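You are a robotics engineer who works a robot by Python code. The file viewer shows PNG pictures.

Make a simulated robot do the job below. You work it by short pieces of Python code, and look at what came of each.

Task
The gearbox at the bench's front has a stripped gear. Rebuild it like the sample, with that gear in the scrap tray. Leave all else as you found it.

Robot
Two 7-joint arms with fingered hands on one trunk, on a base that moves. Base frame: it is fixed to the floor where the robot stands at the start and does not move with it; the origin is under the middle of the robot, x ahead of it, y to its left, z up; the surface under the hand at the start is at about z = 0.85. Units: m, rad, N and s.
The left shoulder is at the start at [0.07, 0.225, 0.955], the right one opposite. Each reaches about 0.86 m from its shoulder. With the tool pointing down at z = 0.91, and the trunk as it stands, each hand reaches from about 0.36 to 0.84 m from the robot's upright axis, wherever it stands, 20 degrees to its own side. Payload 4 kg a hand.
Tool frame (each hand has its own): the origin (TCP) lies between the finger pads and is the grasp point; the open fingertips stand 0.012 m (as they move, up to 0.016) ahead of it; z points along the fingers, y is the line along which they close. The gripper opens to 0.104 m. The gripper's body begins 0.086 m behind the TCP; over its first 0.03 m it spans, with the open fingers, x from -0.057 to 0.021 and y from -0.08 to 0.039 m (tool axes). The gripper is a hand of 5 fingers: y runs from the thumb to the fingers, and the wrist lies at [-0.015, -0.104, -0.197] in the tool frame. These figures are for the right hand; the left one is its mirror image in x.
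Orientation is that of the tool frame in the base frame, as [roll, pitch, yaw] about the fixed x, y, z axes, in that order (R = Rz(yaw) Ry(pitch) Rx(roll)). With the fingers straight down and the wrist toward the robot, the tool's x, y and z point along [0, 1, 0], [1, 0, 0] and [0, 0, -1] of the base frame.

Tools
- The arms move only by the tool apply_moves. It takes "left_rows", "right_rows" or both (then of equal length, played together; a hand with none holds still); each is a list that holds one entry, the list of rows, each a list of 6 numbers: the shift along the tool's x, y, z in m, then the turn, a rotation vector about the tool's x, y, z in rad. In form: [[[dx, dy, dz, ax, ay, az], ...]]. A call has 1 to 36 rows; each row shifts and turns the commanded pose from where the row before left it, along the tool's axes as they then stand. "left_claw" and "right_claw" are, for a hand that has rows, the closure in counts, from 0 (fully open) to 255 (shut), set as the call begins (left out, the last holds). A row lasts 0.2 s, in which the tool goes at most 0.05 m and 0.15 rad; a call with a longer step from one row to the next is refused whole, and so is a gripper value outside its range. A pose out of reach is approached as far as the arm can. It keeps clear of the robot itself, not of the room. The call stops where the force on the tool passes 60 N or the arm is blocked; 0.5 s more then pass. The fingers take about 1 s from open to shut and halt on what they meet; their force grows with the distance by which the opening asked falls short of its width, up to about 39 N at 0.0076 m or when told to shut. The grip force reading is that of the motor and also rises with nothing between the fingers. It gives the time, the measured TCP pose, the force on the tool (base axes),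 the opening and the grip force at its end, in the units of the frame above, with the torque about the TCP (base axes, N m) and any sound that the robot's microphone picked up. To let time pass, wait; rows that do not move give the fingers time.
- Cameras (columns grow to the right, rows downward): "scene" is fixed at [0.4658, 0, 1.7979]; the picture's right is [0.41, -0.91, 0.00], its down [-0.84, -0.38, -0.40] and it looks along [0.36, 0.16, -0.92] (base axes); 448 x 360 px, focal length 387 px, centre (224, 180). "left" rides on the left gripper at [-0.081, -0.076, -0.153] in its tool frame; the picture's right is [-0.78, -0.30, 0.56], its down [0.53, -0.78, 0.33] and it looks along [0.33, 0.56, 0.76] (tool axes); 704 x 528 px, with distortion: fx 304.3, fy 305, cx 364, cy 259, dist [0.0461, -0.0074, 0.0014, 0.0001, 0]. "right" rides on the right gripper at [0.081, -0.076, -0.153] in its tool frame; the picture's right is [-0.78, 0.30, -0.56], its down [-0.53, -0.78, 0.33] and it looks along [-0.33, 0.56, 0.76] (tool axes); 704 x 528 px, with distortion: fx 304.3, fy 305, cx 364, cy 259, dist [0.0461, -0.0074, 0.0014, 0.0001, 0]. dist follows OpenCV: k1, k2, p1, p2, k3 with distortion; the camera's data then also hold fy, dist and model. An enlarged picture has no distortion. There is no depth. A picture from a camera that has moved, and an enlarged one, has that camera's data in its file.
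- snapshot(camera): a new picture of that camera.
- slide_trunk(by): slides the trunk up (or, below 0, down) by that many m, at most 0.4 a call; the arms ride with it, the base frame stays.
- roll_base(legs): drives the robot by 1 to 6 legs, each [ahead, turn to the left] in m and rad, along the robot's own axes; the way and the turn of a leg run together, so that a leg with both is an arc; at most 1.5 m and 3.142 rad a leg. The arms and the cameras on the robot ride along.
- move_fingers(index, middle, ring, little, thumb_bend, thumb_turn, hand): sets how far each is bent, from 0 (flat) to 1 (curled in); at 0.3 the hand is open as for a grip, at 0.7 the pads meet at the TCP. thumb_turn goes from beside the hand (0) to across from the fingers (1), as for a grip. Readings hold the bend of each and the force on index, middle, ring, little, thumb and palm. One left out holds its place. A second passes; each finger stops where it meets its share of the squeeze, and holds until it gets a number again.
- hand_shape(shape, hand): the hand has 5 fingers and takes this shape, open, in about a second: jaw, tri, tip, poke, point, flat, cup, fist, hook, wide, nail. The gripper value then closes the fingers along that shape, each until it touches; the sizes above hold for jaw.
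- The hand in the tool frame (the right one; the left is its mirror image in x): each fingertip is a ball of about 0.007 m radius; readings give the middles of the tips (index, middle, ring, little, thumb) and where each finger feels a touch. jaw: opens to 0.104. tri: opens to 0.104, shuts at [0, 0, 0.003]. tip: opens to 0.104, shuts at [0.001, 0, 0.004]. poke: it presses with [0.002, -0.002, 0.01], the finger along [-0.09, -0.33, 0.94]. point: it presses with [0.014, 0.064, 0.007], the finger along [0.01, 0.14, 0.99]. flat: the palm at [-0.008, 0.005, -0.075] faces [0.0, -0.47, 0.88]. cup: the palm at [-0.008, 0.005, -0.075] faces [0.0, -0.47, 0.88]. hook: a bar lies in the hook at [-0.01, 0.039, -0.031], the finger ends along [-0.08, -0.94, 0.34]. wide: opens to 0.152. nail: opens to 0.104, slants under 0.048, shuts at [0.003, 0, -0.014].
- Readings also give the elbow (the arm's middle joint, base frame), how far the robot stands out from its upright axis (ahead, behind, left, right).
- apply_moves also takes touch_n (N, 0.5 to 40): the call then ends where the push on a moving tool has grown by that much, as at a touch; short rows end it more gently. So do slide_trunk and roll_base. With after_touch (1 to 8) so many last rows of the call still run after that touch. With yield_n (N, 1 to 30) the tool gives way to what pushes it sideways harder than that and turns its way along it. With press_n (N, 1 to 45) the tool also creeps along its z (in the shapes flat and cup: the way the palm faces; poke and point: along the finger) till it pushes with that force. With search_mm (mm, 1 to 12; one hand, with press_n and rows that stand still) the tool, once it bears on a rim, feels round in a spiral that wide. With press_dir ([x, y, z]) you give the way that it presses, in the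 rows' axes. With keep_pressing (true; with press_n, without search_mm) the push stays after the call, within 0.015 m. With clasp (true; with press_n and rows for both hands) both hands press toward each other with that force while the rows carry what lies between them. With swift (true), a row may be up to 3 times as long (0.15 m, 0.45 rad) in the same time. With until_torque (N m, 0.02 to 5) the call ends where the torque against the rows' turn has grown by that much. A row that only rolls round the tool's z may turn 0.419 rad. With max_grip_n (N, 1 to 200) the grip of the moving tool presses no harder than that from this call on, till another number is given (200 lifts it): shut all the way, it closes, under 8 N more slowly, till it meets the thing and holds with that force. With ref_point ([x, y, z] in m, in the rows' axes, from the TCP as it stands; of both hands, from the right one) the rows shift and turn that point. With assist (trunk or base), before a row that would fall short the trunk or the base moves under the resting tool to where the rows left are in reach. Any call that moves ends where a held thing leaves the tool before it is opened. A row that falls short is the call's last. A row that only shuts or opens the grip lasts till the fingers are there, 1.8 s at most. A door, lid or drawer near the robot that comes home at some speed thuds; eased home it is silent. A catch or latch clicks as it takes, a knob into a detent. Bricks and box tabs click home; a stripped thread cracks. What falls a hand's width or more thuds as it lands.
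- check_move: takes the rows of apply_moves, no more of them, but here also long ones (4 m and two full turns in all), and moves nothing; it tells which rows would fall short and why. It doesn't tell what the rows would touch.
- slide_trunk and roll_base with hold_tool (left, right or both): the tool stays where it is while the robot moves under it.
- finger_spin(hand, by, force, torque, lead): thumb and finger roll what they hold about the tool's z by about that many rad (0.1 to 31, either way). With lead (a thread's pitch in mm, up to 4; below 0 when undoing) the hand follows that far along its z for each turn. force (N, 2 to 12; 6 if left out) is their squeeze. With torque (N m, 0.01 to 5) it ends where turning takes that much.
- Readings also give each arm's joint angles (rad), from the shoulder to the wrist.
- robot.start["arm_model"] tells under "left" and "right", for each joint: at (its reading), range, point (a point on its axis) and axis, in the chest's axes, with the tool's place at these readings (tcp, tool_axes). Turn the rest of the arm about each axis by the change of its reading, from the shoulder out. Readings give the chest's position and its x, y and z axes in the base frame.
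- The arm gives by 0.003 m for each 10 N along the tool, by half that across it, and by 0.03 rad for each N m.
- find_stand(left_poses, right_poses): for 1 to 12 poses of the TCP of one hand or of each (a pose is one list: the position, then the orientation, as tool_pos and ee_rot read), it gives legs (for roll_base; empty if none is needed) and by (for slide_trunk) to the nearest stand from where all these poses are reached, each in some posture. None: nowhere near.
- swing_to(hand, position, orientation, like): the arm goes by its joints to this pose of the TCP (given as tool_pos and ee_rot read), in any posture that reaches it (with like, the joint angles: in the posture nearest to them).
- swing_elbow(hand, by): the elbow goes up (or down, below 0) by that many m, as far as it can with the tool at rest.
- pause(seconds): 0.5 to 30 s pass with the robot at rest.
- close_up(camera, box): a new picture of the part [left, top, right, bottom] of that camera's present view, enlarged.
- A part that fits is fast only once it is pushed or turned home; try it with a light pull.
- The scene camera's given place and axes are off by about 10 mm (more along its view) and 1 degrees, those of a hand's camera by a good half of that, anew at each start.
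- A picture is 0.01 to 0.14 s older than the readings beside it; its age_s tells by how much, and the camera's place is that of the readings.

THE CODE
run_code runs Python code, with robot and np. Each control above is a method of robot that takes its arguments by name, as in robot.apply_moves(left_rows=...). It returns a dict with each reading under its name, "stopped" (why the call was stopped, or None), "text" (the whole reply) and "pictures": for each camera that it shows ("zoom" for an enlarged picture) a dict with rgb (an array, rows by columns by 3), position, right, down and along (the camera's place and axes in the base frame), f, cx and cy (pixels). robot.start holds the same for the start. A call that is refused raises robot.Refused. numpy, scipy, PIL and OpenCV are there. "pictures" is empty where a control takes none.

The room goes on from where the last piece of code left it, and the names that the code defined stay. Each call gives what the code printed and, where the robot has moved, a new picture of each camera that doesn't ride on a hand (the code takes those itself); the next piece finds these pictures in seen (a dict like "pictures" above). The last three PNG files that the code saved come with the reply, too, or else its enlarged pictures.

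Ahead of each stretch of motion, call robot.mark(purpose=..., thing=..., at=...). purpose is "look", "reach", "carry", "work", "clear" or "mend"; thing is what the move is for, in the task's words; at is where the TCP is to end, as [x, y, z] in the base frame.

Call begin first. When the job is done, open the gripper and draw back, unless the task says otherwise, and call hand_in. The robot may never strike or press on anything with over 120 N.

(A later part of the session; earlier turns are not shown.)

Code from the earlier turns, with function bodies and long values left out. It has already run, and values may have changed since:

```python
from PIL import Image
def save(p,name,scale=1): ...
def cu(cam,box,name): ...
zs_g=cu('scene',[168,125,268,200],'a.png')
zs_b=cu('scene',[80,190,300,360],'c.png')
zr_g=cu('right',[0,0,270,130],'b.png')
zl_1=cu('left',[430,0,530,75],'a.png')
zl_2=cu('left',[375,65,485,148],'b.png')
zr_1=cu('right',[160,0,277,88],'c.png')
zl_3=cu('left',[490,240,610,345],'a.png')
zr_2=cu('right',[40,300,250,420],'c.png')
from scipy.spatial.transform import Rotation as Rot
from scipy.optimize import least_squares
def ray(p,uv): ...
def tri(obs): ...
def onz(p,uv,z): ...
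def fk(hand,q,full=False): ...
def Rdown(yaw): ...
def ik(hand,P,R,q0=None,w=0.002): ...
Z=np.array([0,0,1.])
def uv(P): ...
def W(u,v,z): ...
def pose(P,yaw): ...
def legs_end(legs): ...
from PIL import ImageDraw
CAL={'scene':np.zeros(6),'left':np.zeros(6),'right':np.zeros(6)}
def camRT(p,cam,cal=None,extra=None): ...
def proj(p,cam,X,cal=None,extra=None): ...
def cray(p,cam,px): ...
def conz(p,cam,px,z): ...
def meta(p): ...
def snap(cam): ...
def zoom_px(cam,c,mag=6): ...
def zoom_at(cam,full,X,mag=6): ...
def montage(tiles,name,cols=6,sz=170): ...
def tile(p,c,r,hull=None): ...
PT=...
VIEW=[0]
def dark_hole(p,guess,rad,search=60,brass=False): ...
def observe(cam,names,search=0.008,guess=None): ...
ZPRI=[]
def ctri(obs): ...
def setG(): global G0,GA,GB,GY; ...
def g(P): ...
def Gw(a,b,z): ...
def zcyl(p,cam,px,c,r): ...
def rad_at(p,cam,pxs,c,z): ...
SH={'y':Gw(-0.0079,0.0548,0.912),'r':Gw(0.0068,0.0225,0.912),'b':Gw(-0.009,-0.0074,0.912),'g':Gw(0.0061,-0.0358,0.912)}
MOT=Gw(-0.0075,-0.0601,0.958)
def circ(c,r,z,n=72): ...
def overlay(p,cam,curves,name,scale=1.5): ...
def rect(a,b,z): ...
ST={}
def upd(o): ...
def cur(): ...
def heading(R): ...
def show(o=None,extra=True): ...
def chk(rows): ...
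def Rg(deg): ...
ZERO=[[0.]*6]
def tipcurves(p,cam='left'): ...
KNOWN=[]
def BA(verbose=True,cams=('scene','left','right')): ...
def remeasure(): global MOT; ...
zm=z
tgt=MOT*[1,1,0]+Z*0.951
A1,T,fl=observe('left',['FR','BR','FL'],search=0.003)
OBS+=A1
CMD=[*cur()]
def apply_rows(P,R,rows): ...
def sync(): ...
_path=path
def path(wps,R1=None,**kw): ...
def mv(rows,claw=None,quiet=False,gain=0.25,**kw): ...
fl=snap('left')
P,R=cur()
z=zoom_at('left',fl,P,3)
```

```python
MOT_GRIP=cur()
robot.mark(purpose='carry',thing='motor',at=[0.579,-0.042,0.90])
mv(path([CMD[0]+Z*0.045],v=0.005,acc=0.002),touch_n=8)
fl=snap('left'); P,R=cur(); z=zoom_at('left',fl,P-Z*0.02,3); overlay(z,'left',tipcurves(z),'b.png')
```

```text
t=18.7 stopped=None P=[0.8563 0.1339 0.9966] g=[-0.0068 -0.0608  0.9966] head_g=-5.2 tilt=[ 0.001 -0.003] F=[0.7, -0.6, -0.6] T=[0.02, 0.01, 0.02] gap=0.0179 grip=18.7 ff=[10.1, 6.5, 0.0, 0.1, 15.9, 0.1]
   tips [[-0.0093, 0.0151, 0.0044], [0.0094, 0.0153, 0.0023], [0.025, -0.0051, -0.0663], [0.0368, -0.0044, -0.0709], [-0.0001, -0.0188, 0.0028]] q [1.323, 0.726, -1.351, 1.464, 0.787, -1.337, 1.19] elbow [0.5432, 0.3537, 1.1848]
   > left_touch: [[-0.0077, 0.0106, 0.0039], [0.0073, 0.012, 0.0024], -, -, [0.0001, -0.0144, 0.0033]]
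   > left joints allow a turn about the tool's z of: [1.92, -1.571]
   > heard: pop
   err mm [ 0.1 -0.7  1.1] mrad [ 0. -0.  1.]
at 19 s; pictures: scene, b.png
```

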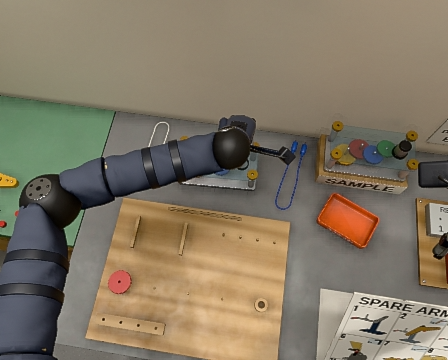

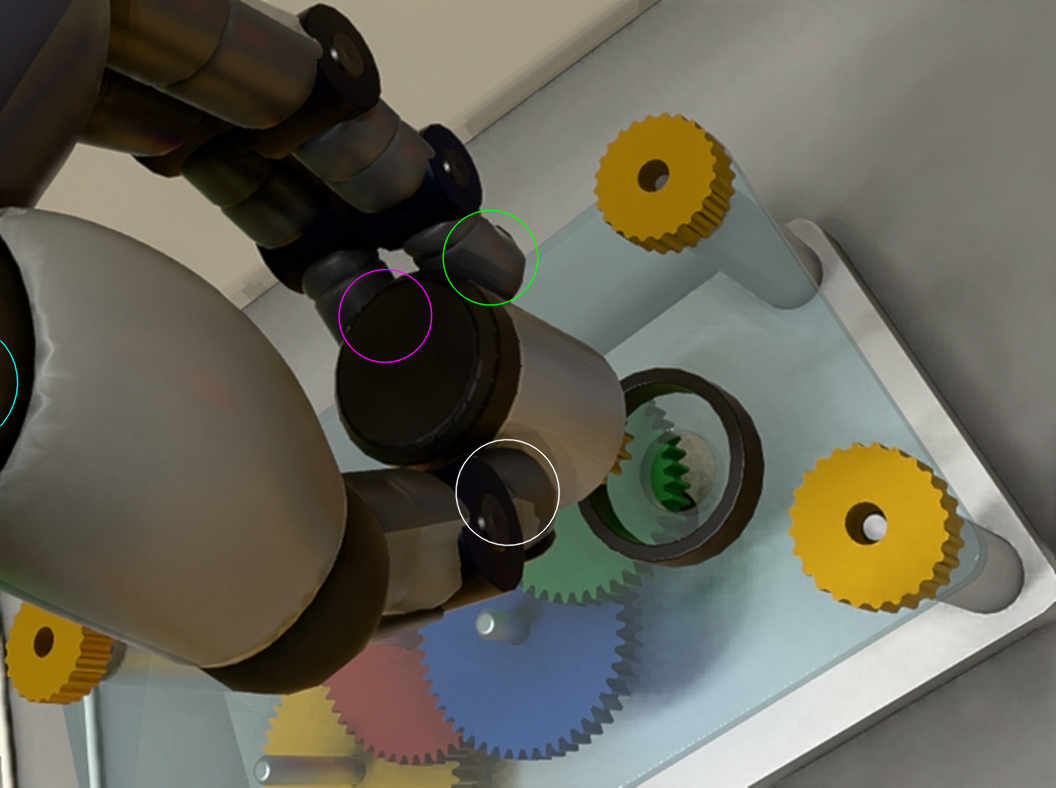

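```python
zcol=z
fs=snap('scene'); fr=snap('right')
zs_ring=zoom_px('scene',(250,300),6); zs_p=zoom_px('scene',(249,239),6); zr_ring=zoom_px('right',(40,480),6); 
save(zs_ring,'a.png',2); save(zs_p,'b.png',2); save(zr_ring,'c.png')
```

```text
at 19 s; pictures: a.png, b.png, c.png
```

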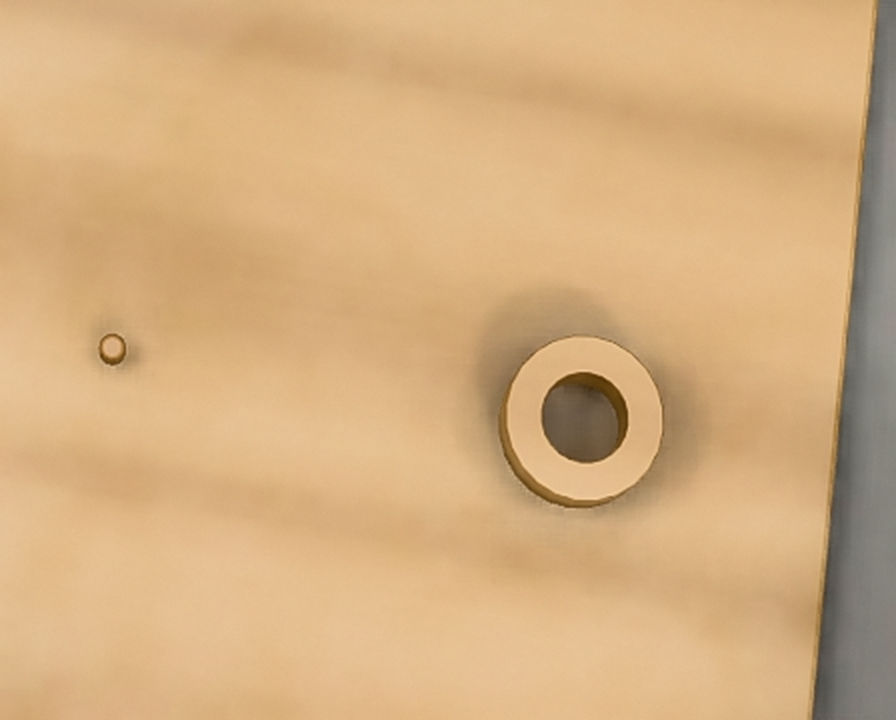

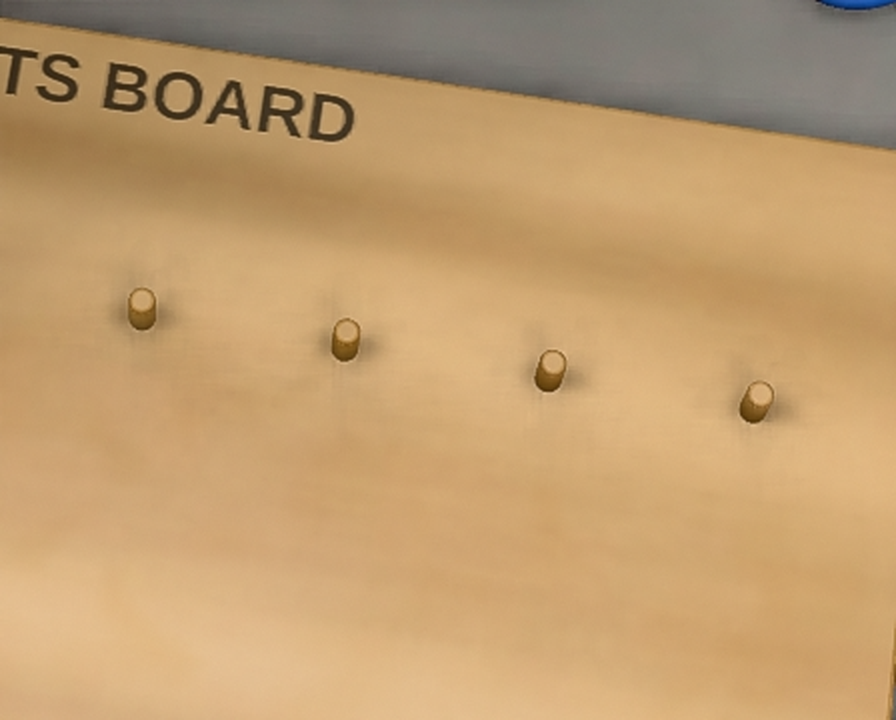

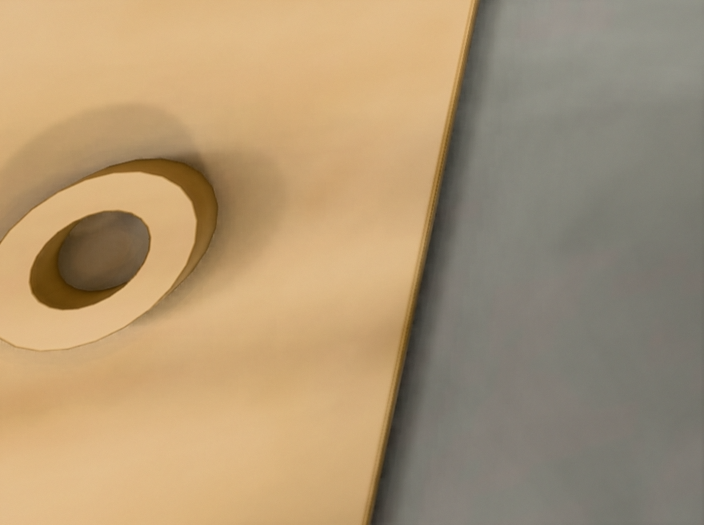

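```python
def viewid(p,cam):
    for o in OBS:
        if o['cam']==cam and np.allclose(o['p']['position'],p['position'],atol=1e-5) and np.allclose(o['p']['along'],p['along'],atol=1e-5): return o['view']
    VIEW[0]+=1; return VIEW[0]
def add(k,p,cam,px,sig=0.0008): OBS.append(dict(cam=cam,view=viewid(p,cam),p=meta(p),k=k,px=np.array(px,float),sig=sig))
add('ring',zs_ring,'scene',(585/2,417.5/2)); add('ring',zr_2,'right',(562,267)); add('ring',zr_ring,'right',(90,260))
add('g3',zs_ring,'scene',(112.5/2,347/2)); add('g3',zr_2,'right',(102,211))
for k,px in zip(('p1','p2','p3','p4'),[(142,300),(347,331),(553,362),(760,393)]): add(k,zs_p,'scene',np.array(px)/2); PT[k]=conz(zs_p,'scene',np.array(px)/2,0.868)
add('p1',zr_g,'right',(314,481))
PT['ring']=conz(zs_ring,'scene',(292.5,208.7),0.877); PT['g3']=conz(zs_ring,'scene',(56,173.5),0.862)
BA(); setG(); remeasure()
hover=PT['ring']+Z*(0.029+0.016+0.025)
rows=path([CMD[0]+Z*0.02-GA*0.03,hover+Z*0.04+GA*0.04,hover],Rg(-40),blend=0.05); chk(rows)
```

```text
scene [-3.1  2.3  6.4 -8.3 -2.3 -0.1] +- [5.  4.6 2.6 4.8 5.2 1.9]
left [ 0.5  5.6 -9.7 -8.1  6.  -2.2] +- [0.7 0.8 2.4 1.5 1.5 1.6]
right [ 0.7 -0.5 -0.4  4.9  9.3  8.5] +- [2.  1.5 1.9 2.2 2.3 1.7]
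BL [0.8516 0.2897 0.9326] +- [1.2 1.2 2. ]
BR [0.9082 0.123  0.9332] +- [1.2 1.3 2.1]
FL [0.7796 0.2652 0.9328] +- [1.1 1.2 2. ]
FR [0.8363 0.0985 0.9332] +- [1.2 1.3 2.1]
g3 [0.548  0.048  0.8651] +- [1.3 1.7 7.2]
h1 [0.3972 0.2709 0.8714] +- [1.2 1.3 2.5]
h2 [0.408  0.2323 0.8716] +- [1.2 1.3 2.3]
h3 [0.4188 0.1937 0.8716] +- [1.2 1.4 2.2]
h4 [0.4296 0.1552 0.8714] +- [1.2 1.4 2.4]
p1 [0.6872 0.1077 0.8714] +- [1.6 1.5 3.2]
ring [ 0.573  -0.0393  0.8705] +- [1.4 1.4 3.7]
spare [0.4832 0.2793 0.8753] +- [1.2 1.3 2. ]
rms 0.17713429136201442 bad [] known [[0.7, -0.2], [0.3, -1.1], [-0.7, 1.6]]
view offs {2: [-0.3, 0.3, -0.1, 0.7, 0.7, -0.9], 3: [0.0, -0.0, 0.2, 0.1, -0.5, 0.0], 5: [0.1, 0.0, -0.1, 0.2, -0.1, 1.2], 7: [-0.3, -0.0, -0.2, -0.3, 1.2, 0.5], 8: [0.0, -0.3, 0.0, -1.0, 0.0, -0.3], 9: [0.1, -0.1, -0.0, -0.4, -0.5, -0.5], 10: [0.6, 0.1, -0.3, -0.4, -1.0, -0.0], 11: [-0.4, -0.1, 0.6, 0.6, 0.4, 0.2], 12: [0.1, 0.1, 0.0, 0.4, -0.3, -0.1]}
y [-0.0084  0.0547  0.9137] [0.1, 0.1]
r [0.0064 0.0225 0.9144] [0.1, 0.1]
b [-0.0092 -0.0075  0.9134] [0.4, 0.5, 0.7]
g [ 0.0059 -0.0359  0.9133] [0.2, 0.6, 0.6]
motor [0.8553 0.1347 0.9605] [-0.0084 -0.0599  0.9605] [0.5, 0.4, 0.5]
12 rows; every row is in reach
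left fingertips at the last pose, as now bent (base frame): [[0.583, -0.053, 0.936], [0.59, -0.035, 0.938], [0.577, -0.014, 1.007], [0.581, -0.003, 1.012], [0.554, -0.032, 0.938]]
at 19 s; pictures: scene
```

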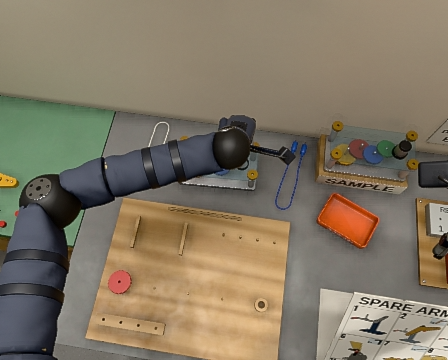

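```python
mv(rows)
A1,T,fl=observe('left',['h3','h4','FR','BR','FL'],search=0.004)
P,R=cur(); z=zoom_at('left',fl,P-Z*0.04,4); 
def toolcirc(x,y,z_,r):
    P,R=cur(); t=np.linspace(0,2*np.pi,60); return P+(np.c_[x+r*np.cos(t),y+r*np.sin(t),np.full(60,z_)])@R.T
overlay(z,'left',[circ(PT['ring'],.0086,PT['ring'][2]),circ(PT['ring'],.0157,PT['ring'][2]),toolcirc(0,-0.001,-0.009,0.0135),toolcirc(0,-0.001,0.030,0.013),toolcirc(0,-0.001,0.049,0.007)],'b.png'); save(fl,'l.png')
if T: montage(T,'a.png')
```

```text
t=21.5 stopped=None P=[ 0.5709 -0.0401  0.9427] g=[-0.3339 -0.1339  0.9427] head_g=-40.0 tilt=[0.002 0.005] F=[0.3, 0.3, -0.8] T=[0.01, 0.03, 0.0] gap=0.0174 grip=18.1 ff=[11.3, 8.9, 0.0, 0.1, 16.4, 0.0]
   tips [[-0.0084, 0.0143, 0.0044], [0.0092, 0.0165, 0.0042], [0.025, -0.0051, -0.0663], [0.0368, -0.0044, -0.0709], [0.0006, -0.0181, 0.0027]] q [1.152, 0.595, -1.552, 2.26, 0.527, -1.545, 1.449] elbow [0.5412, 0.3174, 1.132]
   > left_touch: [[-0.0059, 0.0124, 0.0035], [0.0066, 0.0117, 0.004], -, -, [0.0001, -0.0147, 0.0034]]
   > left joints allow a turn about the tool's z of: [4.363, -1.396]
   err mm [-2.1 -0.8  2.2] mrad [6. 0. 0.]
at 22 s; pictures: scene, b.png, l.png, a.png
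```

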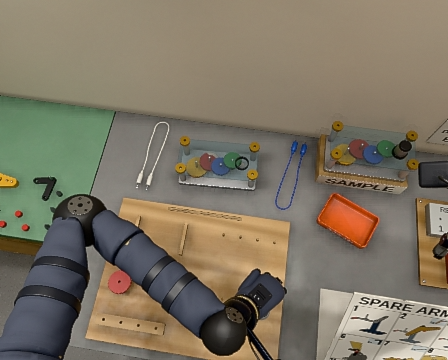

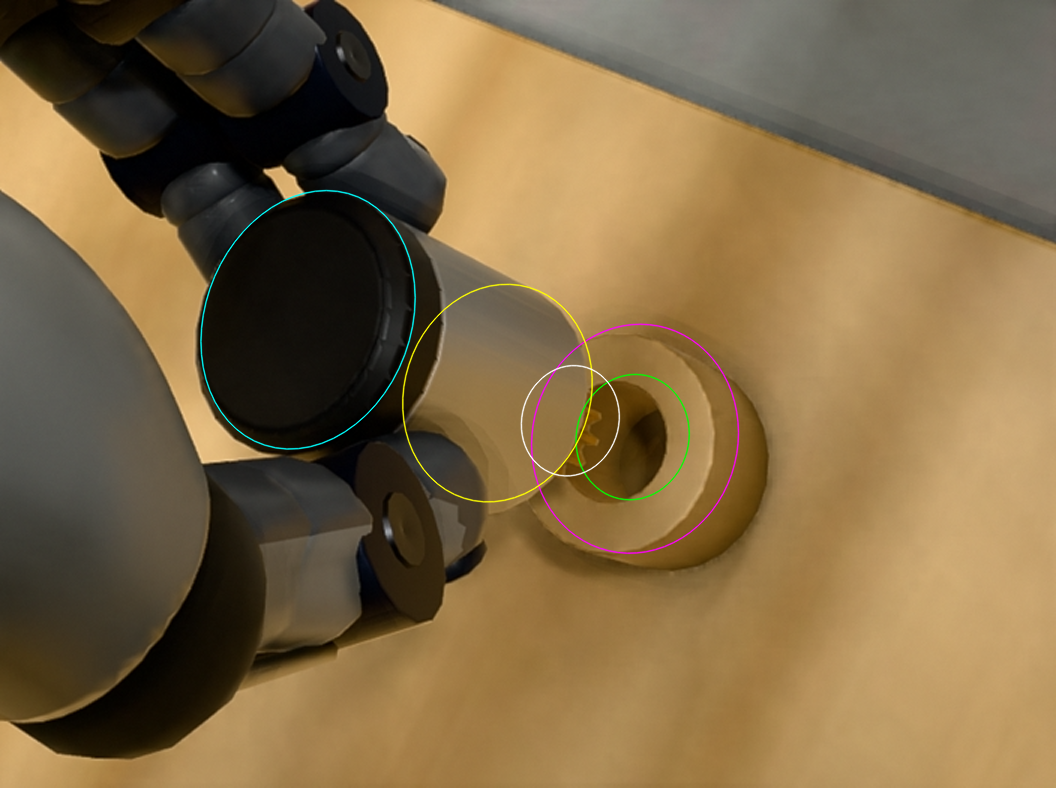

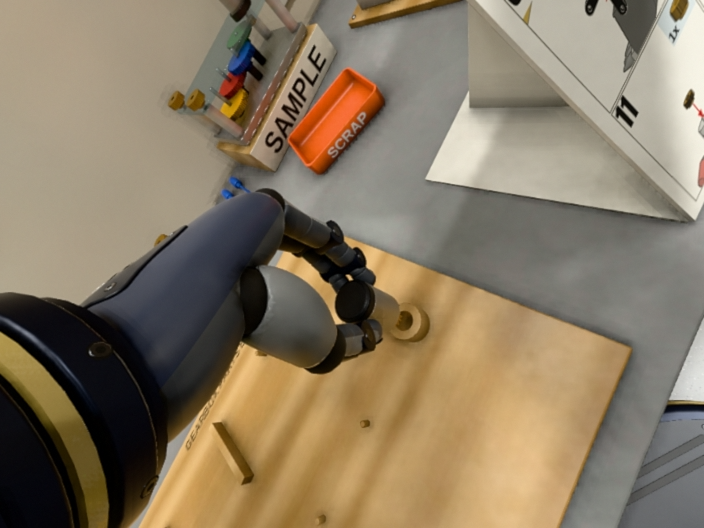

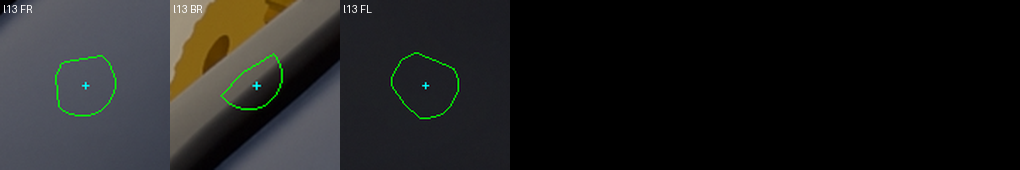

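```python
add('ring',z,'left',(611.5/1.5,442.5/1.5))
zg3=zoom_px('left',(365,423),6); zg2=zoom_px('left',(321,500),6)
fs=snap('scene'); zs_g2=zoom_px('scene',(170,295),6)
ims=[Image.fromarray(zg3['rgb']),Image.fromarray(zg2['rgb'])]
im=Image.new('RGB',(1408,525)); im.paste(ims[0],(0,0)); im.paste(ims[1],(704,0)); im.save('a.png'); save(zs_g2,'c.png',2)
BA(False); print(PT['ring'])
overlay(z,'left',[circ(PT['ring'],.0083,PT['ring'][2]),circ(PT['ring'],.015,PT['ring'][2]),toolcirc(0.0003,-0.0013,-0.009,0.0135),toolcirc(0.0003,-0.0025,0.030,0.013),toolcirc(0.0003,-0.003,0.047,0.007)],'b.png')
```

```text
rms 0.20900518259574494 bad [] known [[0.7, -0.1], [0.2, -0.9], [-0.6, 2.3]]
[ 0.5735 -0.0379  0.8738]
at 22 s; pictures: a.png, c.png, b.png
```

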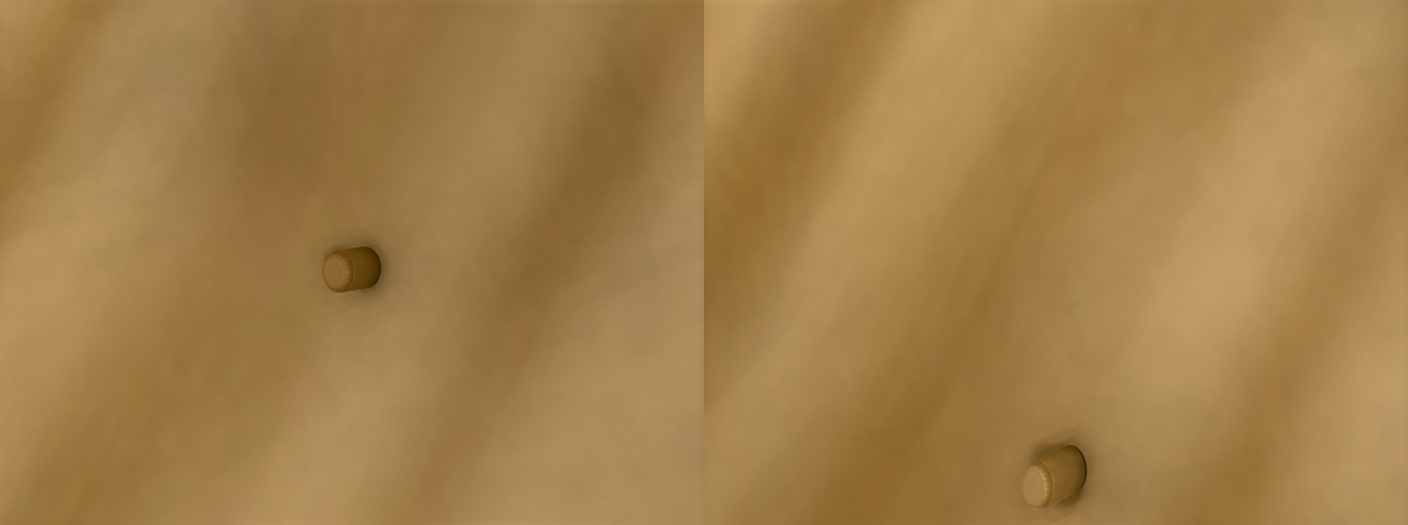

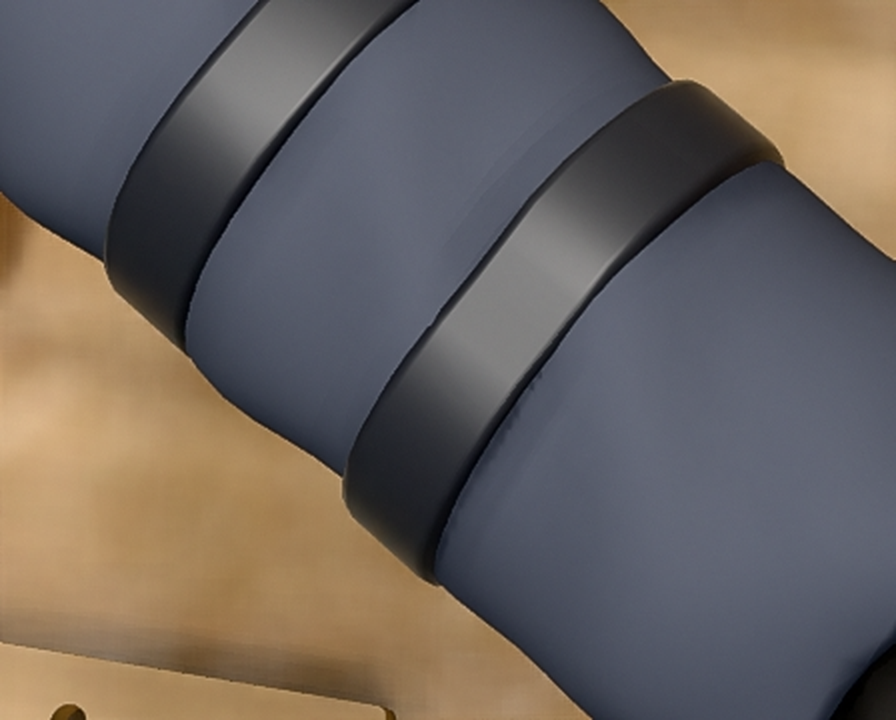

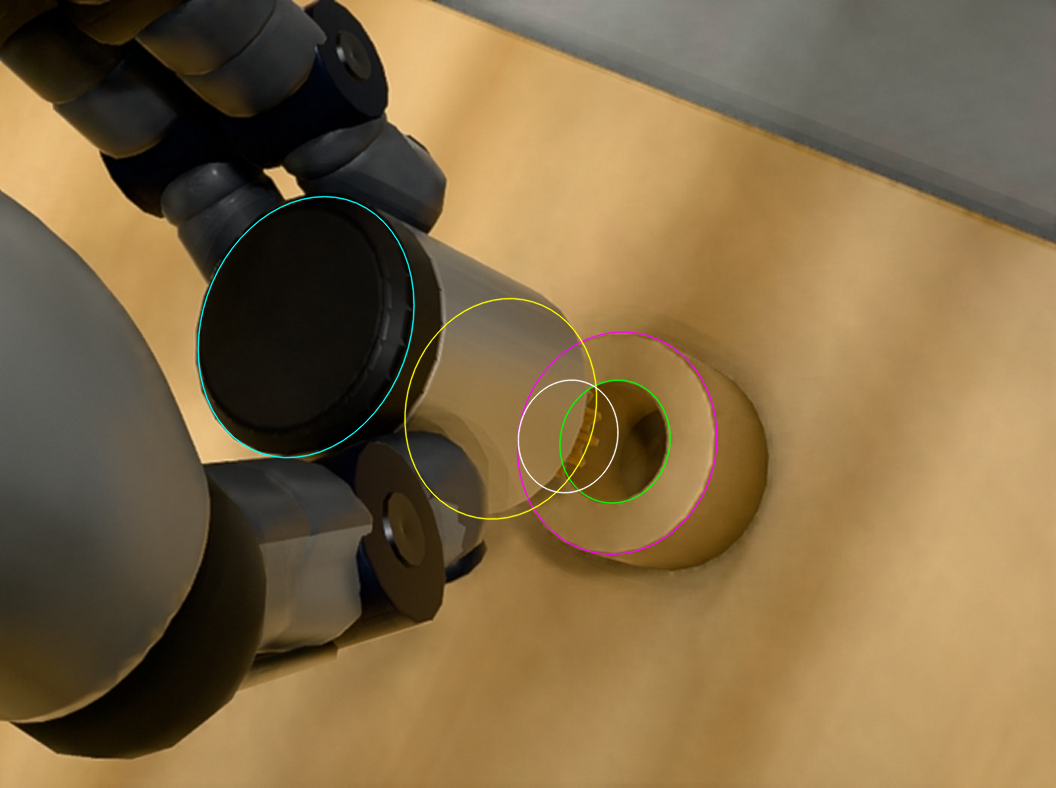

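```python
add('g3',zg3,'left',(336,272)); add('g2',zg2,'left',(1036-704,487)); add('g2',zs_b,'scene',(219.7,223.8),0.0012); PT['g2']=conz(zs_b,'scene',(219.7,223.8),0.863)
add('g1',zl_3,'left',(575,76)); add('g1',zs_b,'scene',(151,213),0.0012); PT['g1']=conz(zs_b,'scene',(151,213),0.863)
BA(); setG()
def aim(target,off,R=None):
    # commanded TCP so that tool-frame point off comes to target, allowing for the present tracking error
    Pm,Rm=cur(); R=CMD[1] if R is None else R
    dR=Rm@CMD[1].T
    return np.array(target)-dR@R@np.array(off)-(Pm-CMD[0])
R1=Rg(-40); t=aim(PT['ring'],(0.0005,-0.002,0.030),R1); print(t,CMD[0])
mv(path([t+Z*0.026,t-Z*0.005],R1,v=0.005,acc=0.003,blend=0.004,rspan=(0,0.3)),touch_n=3)
fl=snap('left'); P,R=cur(); z=zoom_at('left',fl,P-Z*0.02,4); save(z,'b.png',1.5)
```

```text
scene [-2.6  2.1  8.2 -7.9 -3.2  0.5] +- [4.8 4.6 2.2 4.7 5.1 1.7]
left [ 0.6  5.5 -8.2 -8.2  5.6 -1.5] +- [0.7 0.8 1.9 1.5 1.4 1.4]
right [ 0.1 -1.8  0.8  3.3  7.7  8.4] +- [1.4 1.3 1.8 1.8 2.1 1.6]
BL [0.8523 0.2903 0.9318] +- [1.  0.9 1.7]
BR [0.9089 0.1237 0.9321] +- [1.1 1.  1.7]
FL [0.7804 0.2659 0.932 ] +- [1.  0.9 1.7]
FR [0.837  0.0992 0.9323] +- [1.1 0.9 1.7]
g1 [0.506  0.2029 0.8634] +- [1.2 1.  2.8]
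g2 [0.5274 0.1265 0.8629] +- [1.1 1.5 2.5]
g3 [0.5491 0.0491 0.8628] +- [1.2 0.9 2.3]
h1 [0.3982 0.2717 0.8707] +- [1.  0.9 2.4]
h2 [0.409  0.2331 0.8709] +- [1.1 0.9 2.2]
h3 [0.4198 0.1946 0.8708] +- [1.1 0.9 2. ]
h4 [0.4305 0.1561 0.8706] +- [1.1 0.9 2.2]
p1 [0.6879 0.1084 0.8709] +- [1.6 1.2 2.9]
ring [ 0.5735 -0.0379  0.8739] +- [1.3 0.8 2.3]
spare [0.4841 0.2801 0.8746] +- [1.  0.8 1.8]
rms 0.20826029206855956 bad [] known [[0.7, -0.1], [0.2, -0.9], [-0.6, 2.3]]
view offs {2: [-0.3, 0.4, 0.0, 0.8, 0.5, -0.8], 3: [0.1, -0.0, 0.1, 0.1, -0.8, 0.3], 5: [0.2, 0.0, -0.1, 0.1, -0.2, 1.3], 7: [-0.2, -0.1, -0.1, -0.5, 0.7, 0.3], 8: [0.0, -0.2, -0.0, -0.9, 0.2, -0.3], 9: [0.2, -0.2, -0.0, -0.7, -0.5, -0.6], 10: [0.6, 0.1, -0.3, -0.4, -0.9, -0.0], 11: [-0.4, -0.1, 0.6, 0.7, 0.6, 0.2], 12: [-0.1, 0.3, 0.1, 1.3, 0.4, -0.1], 14: [-0.0, -0.2, -0.0, -0.3, 0.1, -0.2]}
[ 0.5769 -0.0385  0.9023] [ 0.5725 -0.0395  0.941 ]
t=23.9 stopped=stopped in row 10 (left hand): the force on the tool changed by as much as was asked; the commanded pose now lies on the row's line, as far along as the tool got P=[ 0.5767 -0.0383  0.9066] g=[-0.3287 -0.1345  0.9066] head_g=-40.0 tilt=[0.002 0.006] F=[0.0, -0.3, -0.7] T=[-0.02, 0.04, 0.01] gap=0.0182 grip=17.9 ff=[12.2, 5.2, 0.0, 0.1, 17.2, 0.1]
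   tips [[-0.0096, 0.0139, 0.0042], [0.0089, 0.0146, 0.0035], [0.025, -0.0051, -0.0663], [0.0368, -0.0044, -0.0709], [-0.0007, -0.0199, 0.0033]] q [1.094, 0.602, -1.6, 2.199, 0.44, -1.468, 1.449] elbow [0.5328, 0.3204, 1.1149]
   > left_touch: [[-0.0079, 0.011, 0.0044], [0.0062, 0.0105, 0.0025], -, -, [0.0001, -0.0147, 0.0028]]
   > left joints allow a turn about the tool's z of: [4.363, -1.571]
   > stopped in row 10 (left hand): the force on the tool changed by as much as was asked; the commanded pose now lies on the row's line, as far along as the tool got
   err mm [-0.2  0.2  9.3] mrad [7. 0. 0.]
at 24 s; pictures: scene, b.png
```

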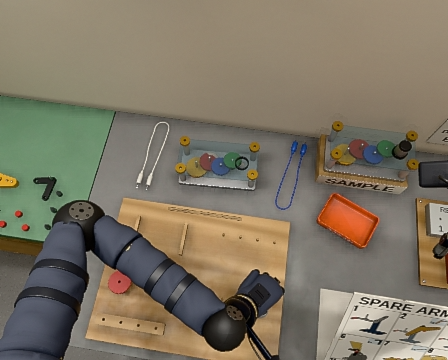

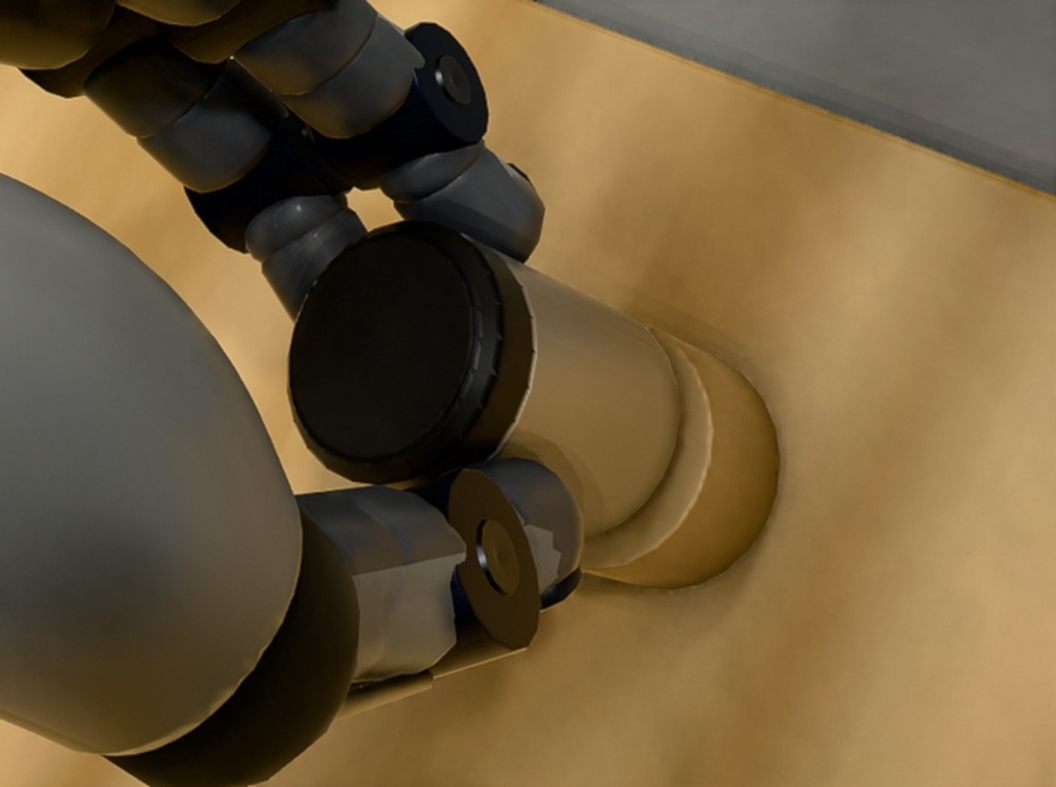

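```python
mv([[0,0,0.001,0,0,0]]*7+ZERO*2,touch_n=4)
fl=snap('left'); P,R=cur(); z=zoom_at('left',fl,P-Z*0.02,4); save(z,'b.png',1.5)
```

```text
t=25.2 stopped=stopped in row 4 (left hand): the force on the tool changed by as much as was asked; the commanded pose now lies on the row's line, as far along as the tool got P=[ 0.5765 -0.0386  0.9063] g=[-0.329  -0.1347  0.9063] head_g=-40.0 tilt=[0.    0.006] F=[-0.4, -0.5, 0.6] T=[-0.02, -0.01, -0.01] gap=0.0182 grip=18.3 ff=[13.8, 5.9, 0.0, 0.0, 17.2, 0.1]
   tips [[-0.0086, 0.0145, 0.0039], [0.0087, 0.0146, 0.0041], [0.025, -0.0051, -0.0663], [0.0368, -0.0044, -0.0709], [-0.0007, -0.0199, 0.0033]] q [1.091, 0.602, -1.6, 2.197, 0.438, -1.466, 1.447] elbow [0.5359, 0.3194, 1.1161]
   > left_touch: [[-0.0062, 0.0103, 0.0043], [0.0062, 0.0113, 0.0042], -, -, [-0.0013, -0.0148, 0.0025]]
   > left joints allow a turn about the tool's z of: [4.189, -1.571]
   > stopped in row 4 (left hand): the force on the tool changed by as much as was asked; the commanded pose now lies on the row's line, as far along as the tool got
   err mm [-0.2 -0.3  6.7] mrad [-1. -2.  0.]
at 25 s; pictures: scene, b.png
```

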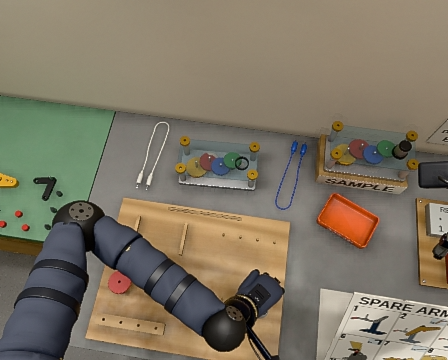

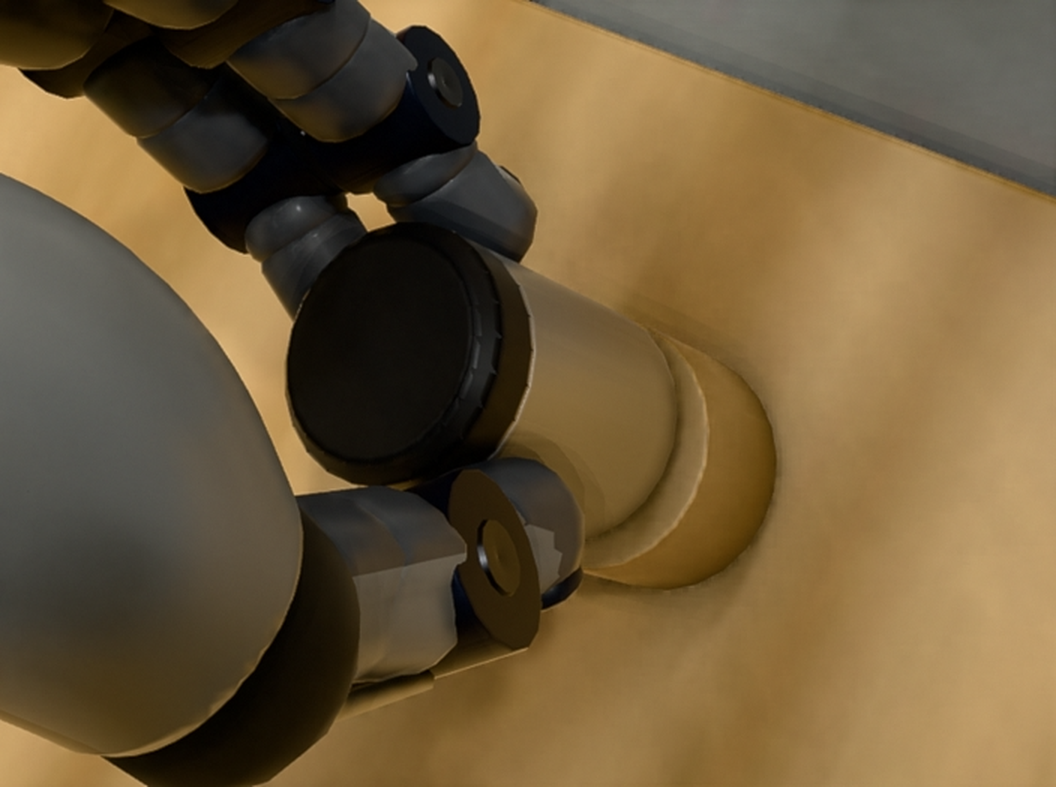

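```python
MOT_RING=cur()
robot.mark(purpose='clear',thing='motor',at=(CMD[0]+Z*0.04).tolist())
mv(ZERO,claw=150,quiet=True)
fl=snap('left'); P,R=cur(); z=zoom_at('left',fl,P-Z*0.02,4); save(z,'b.png',1.5); show()
```

```text
t=26.7 stopped=None P=[ 0.5759 -0.0382  0.9054] g=[-0.3294 -0.1342  0.9054] head_g=-40.0 tilt=[0.    0.006] F=[-1.2, 0.4, 0.2] T=[0.0, 0.02, 0.0] gap=0.0431 grip=0.0 ff=[0.0, 0.0, 0.0, 0.0, 0.0, 0.0]
   tips [[-0.009, 0.0285, 0.0037], [0.0091, 0.029, 0.0039], [0.0252, -0.0063, -0.0581], [0.0373, -0.0077, -0.0642], [-0.0002, -0.0291, 0.0028]] q [1.091, 0.606, -1.599, 2.197, 0.438, -1.463, 1.445] elbow [0.5326, 0.3194, 1.1172]
   > left_mean force: [-0.25, 0.06, 0.38]
   > left joints allow a turn about the tool's z of: [4.189, -1.571]
at 27 s; pictures: scene, b.png
```

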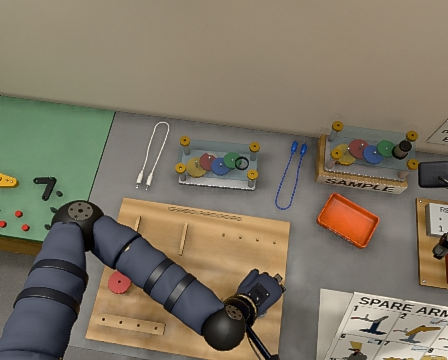

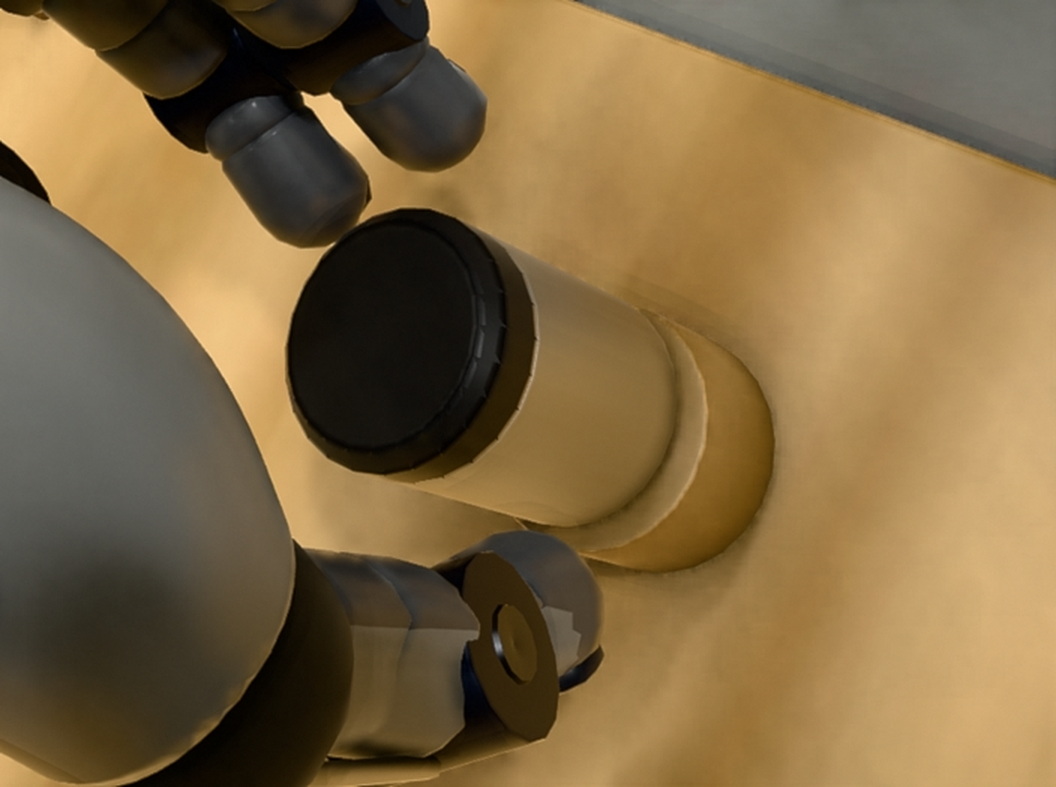

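```python
def xy(P,z): return np.array([P[0],P[1],z])
robot.mark(purpose='reach',thing='front right nut',at=xy(PT['FR'],0.932).tolist())
mv(path([CMD[0]+Z*0.06,xy(PT['FR'],0.99)-GA*0.05,xy(PT['FR'],0.975)],Rg(-20),blend=0.035,rspan=(0.15,1)))
upd(robot.hand_shape(shape='tip',hand='left')); show()
A1,T,fl=observe('left',['FR','BR','FL'],search=0.003); montage(T,'a.png'); save(fl,'l.png')
```

```text
t=29.7 stopped=None P=[0.8384 0.1    0.9773] g=[-0.0364 -0.0877  0.9773] head_g=-20.0 tilt=[ 0.003 -0.009] F=[0.6, 0.1, -0.2] T=[-0.02, 0.0, -0.01] gap=0.0431 grip=0.0 ff=[0.1, 0.0, 0.0, 0.0, 0.0, 0.0]
   tips [[-0.009, 0.0285, 0.0037], [0.0091, 0.029, 0.0039], [0.025, -0.0073, -0.0551], [0.0357, -0.0094, -0.0612], [-0.0002, -0.0291, 0.0028]] q [1.286, 0.737, -1.365, 1.534, 0.81, -1.203, 1.033] elbow [0.5378, 0.3555, 1.1777]
   > left joints allow a turn about the tool's z of: [1.92, -1.92]
   err mm [1.4 0.8 2.3] mrad [-9.  3.  0.]
t=30.6 stopped=None P=[0.8386 0.1001 0.9775] g=[-0.0362 -0.0877  0.9775] head_g=-20.0 tilt=[ 0.004 -0.009] F=[-0.3, 0.2, -0.3] T=[-0.04, 0.02, -0.04] gap=0.0917 grip=0.1 ff=[0.0, 0.0, 0.1, 0.0, 0.1, 0.0]
   tips [[-0.0006, 0.0578, 0.0026], [0.0094, -0.0041, -0.0452], [0.025, -0.0073, -0.0551], [0.0357, -0.0094, -0.0612], [0.0003, -0.0586, 0.0017]] q [1.286, 0.738, -1.365, 1.534, 0.808, -1.203, 1.033] elbow [0.5378, 0.3555, 1.1777]
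at 33 s; pictures: scene, a.png, l.png
```

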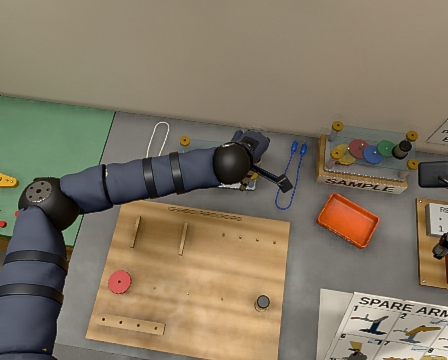

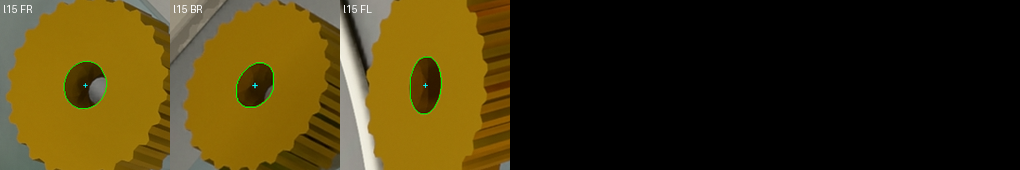

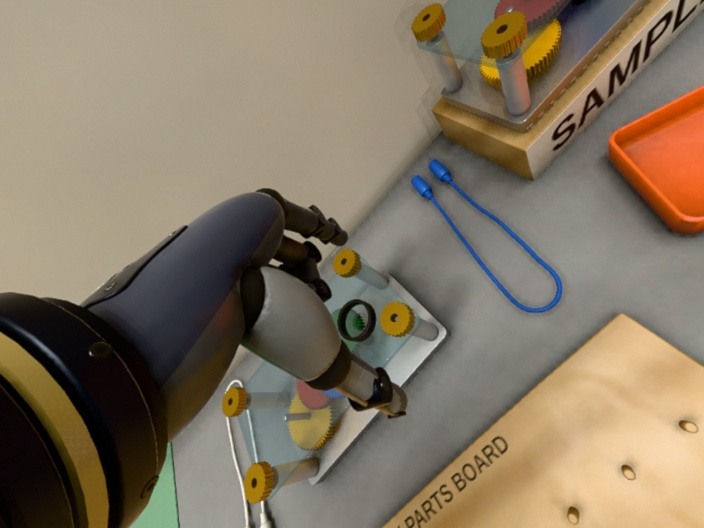

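```python
for a in A1:
    X=conz(a['p'],'left',a['px'],PT[a['k']][2]); print(a['k'],np.round((X-PT[a['k']])*1000,1))
OBS+=A1
def crops(cam,full,items,name,r=50,sc=4):
    tiles=[];zs={}
    for k,X in items:
        z=zoom_at(cam,full,X); c=proj(z,cam,X); x0,y0=int(c[0]-r),int(c[1]-r)
        im=Image.fromarray(z['rgb']).crop((x0,y0,x0+2*r,y0+2*r)).resize((2*r*sc,2*r*sc),Image.BICUBIC); d=ImageDraw.Draw(im)
        cx,cy=(c[0]-x0)*sc,(c[1]-y0)*sc; d.line([cx-5,cy,cx+5,cy],fill=(0,255,255)); d.line([cx,cy-5,cx,cy+5],fill=(0,255,255)); d.text((3,3),k,fill=(255,255,255))
        tiles.append(im); zs[k]=(z,x0,y0,sc,len(tiles)-1,2*r*sc)
    im=Image.new('RGB',(2*r*sc*len(tiles),2*r*sc))
    for i,t in enumerate(tiles): im.paste(t,(i*2*r*sc,0))
    im.save(name); return zs
def pick(zs,k,px):
    z,x0,y0,sc,i,w=zs[k]; return z,np.array([x0+(px[0]-i*w)/sc,y0+px[1]/sc])
for k in('p2','p3','p4'):
    ob=[o for o in OBS if o['k']==k][0]; PT[k]=conz(ob['p'],'scene',ob['px'],0.869)
zz=crops('left',fl,[(k,PT[k]) for k in('p2','p3','p4')],'a.png')
```

```text
FR [-0.   0.3  0. ]
BR [0.2 0.3 0. ]
FL [0.2 0.6 0. ]
at 36 s; pictures: a.png
```

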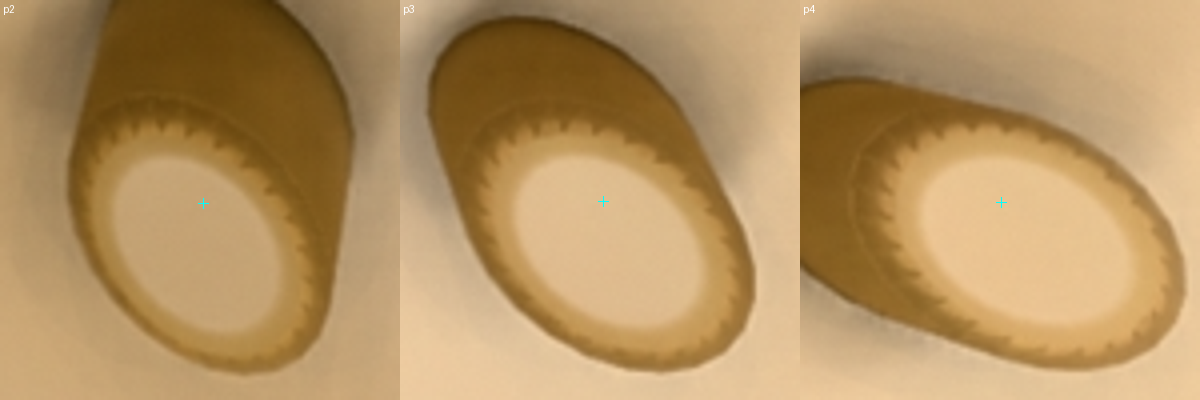

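```python
for k,px in (('p2',(197,243)),('p3',(609,240)),('p4',(1027,240))):
    z,p=pick(zz,k,px); add(k,z,'left',p,0.0005)
BA(); setG()
R1=Rg(-20)
mv(path([xy(PT['FR'],0.945),xy(PT['FR'],0.924)],R1,v=0.005,acc=0.004,blend=0.004)+[[0,0,-0.002,0,0,0]],claw=140,touch_n=2,after_touch=1)
fl=snap('left'); P,R=cur(); z=zoom_at('left',fl,P,4); overlay(z,'left',tipcurves(z)+[circ(PT['FR'],.013,PT['FR'][2])],'b.png')
```

```text
scene [-2.5  2.1  8.5 -7.7 -3.4  0.3] +- [4.7 4.5 2.1 4.7 4.9 1.7]
left [ 0.6  5.4 -7.9 -8.4  5.6 -1.8] +- [0.7 0.7 1.8 1.4 1.3 1.3]
right [ 0.  -1.8  1.1  3.8  7.5  8.4] +- [1.4 1.2 1.7 1.7 2.1 1.5]
BL [0.8524 0.2905 0.9316] +- [1.  0.9 1.7]
BR [0.9091 0.1239 0.932 ] +- [1.  0.9 1.7]
FL [0.7805 0.266  0.9319] +- [0.9 0.8 1.6]
FR [0.8371 0.0994 0.9321] +- [1.  0.9 1.6]
g1 [0.5062 0.203  0.8634] +- [1.2 0.9 2.8]
g2 [0.5276 0.1266 0.8625] +- [1.1 1.5 2.4]
g3 [0.5493 0.0493 0.8624] +- [1.1 0.9 2.2]
h1 [0.3984 0.2717 0.8707] +- [1.  0.9 2.4]
h2 [0.4092 0.2332 0.8708] +- [1.  0.9 2.2]
h3 [0.42   0.1947 0.8707] +- [1.  0.9 2. ]
h4 [0.4307 0.1561 0.8705] +- [1.  0.9 2.2]
p1 [0.6882 0.1086 0.8707] +- [1.5 1.1 2.8]
p2 [0.6994 0.0685 0.8705] +- [1.1 0.9 2.6]
p3 [0.7107 0.0281 0.8706] +- [1.1 0.9 2.8]
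p4 [ 0.722  -0.0123  0.8709] +- [1.1 0.9 2.6]
ring [ 0.5737 -0.0378  0.8735] +- [1.2 0.8 2.2]
spare [0.4843 0.2802 0.8745] +- [1.  0.8 1.7]
rms 0.20438579510608182 bad [] known [[0.7, -0.1], [0.2, -0.9], [-0.6, 2.4]]
view offs {2: [-0.3, 0.4, 0.0, 0.9, 0.5, -0.9], 3: [0.1, -0.0, 0.1, 0.1, -0.8, 0.3], 5: [0.2, 0.0, -0.1, 0.2, -0.2, 1.2], 7: [-0.2, -0.1, -0.1, -0.6, 0.7, 0.3], 8: [0.0, -0.2, -0.0, -0.7, 0.2, -0.3], 9: [0.2, -0.2, -0.0, -0.7, -0.5, -0.5], 10: [0.6, 0.2, -0.3, -0.2, -1.0, -0.1], 11: [-0.4, 0.0, 0.6, 0.8, 0.5, 0.0], 12: [-0.1, 0.3, 0.1, 1.3, 0.4, -0.1], 14: [-0.1, -0.2, -0.0, -0.3, 0.1, -0.1], 15: [0.0, -0.1, -0.1, -0.4, 0.1, 0.4], 16: [-0.0, -0.1, -0.0, -0.1, 0.0, 0.0]}
t=41.2 stopped=None P=[0.8382 0.0989 0.9316] g=[-0.0372 -0.0888  0.9316] head_g=-20.1 tilt=[-0.    -0.021] F=[1.1, 0.2, 6.5] T=[-0.01, -0.24, -0.01] gap=0.0475 grip=0.1 ff=[0.2, 0.1, 0.0, 0.0, 0.0, 0.1]
   tips [[0.0006, 0.0308, 0.0033], [0.0084, -0.0035, -0.0475], [0.0246, -0.0076, -0.0548], [0.0368, -0.0082, -0.061], [-0.0001, -0.0314, 0.0018]] q [1.21, 0.723, -1.398, 1.494, 0.73, -1.11, 1.079] elbow [0.5287, 0.3549, 1.1591]
   > left joints allow a turn about the tool's z of: [1.745, -1.745]
   err mm [ 1.1 -0.5  5.6] mrad [-21.  -0.   1.]
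at 41 s; pictures: scene, b.png
```

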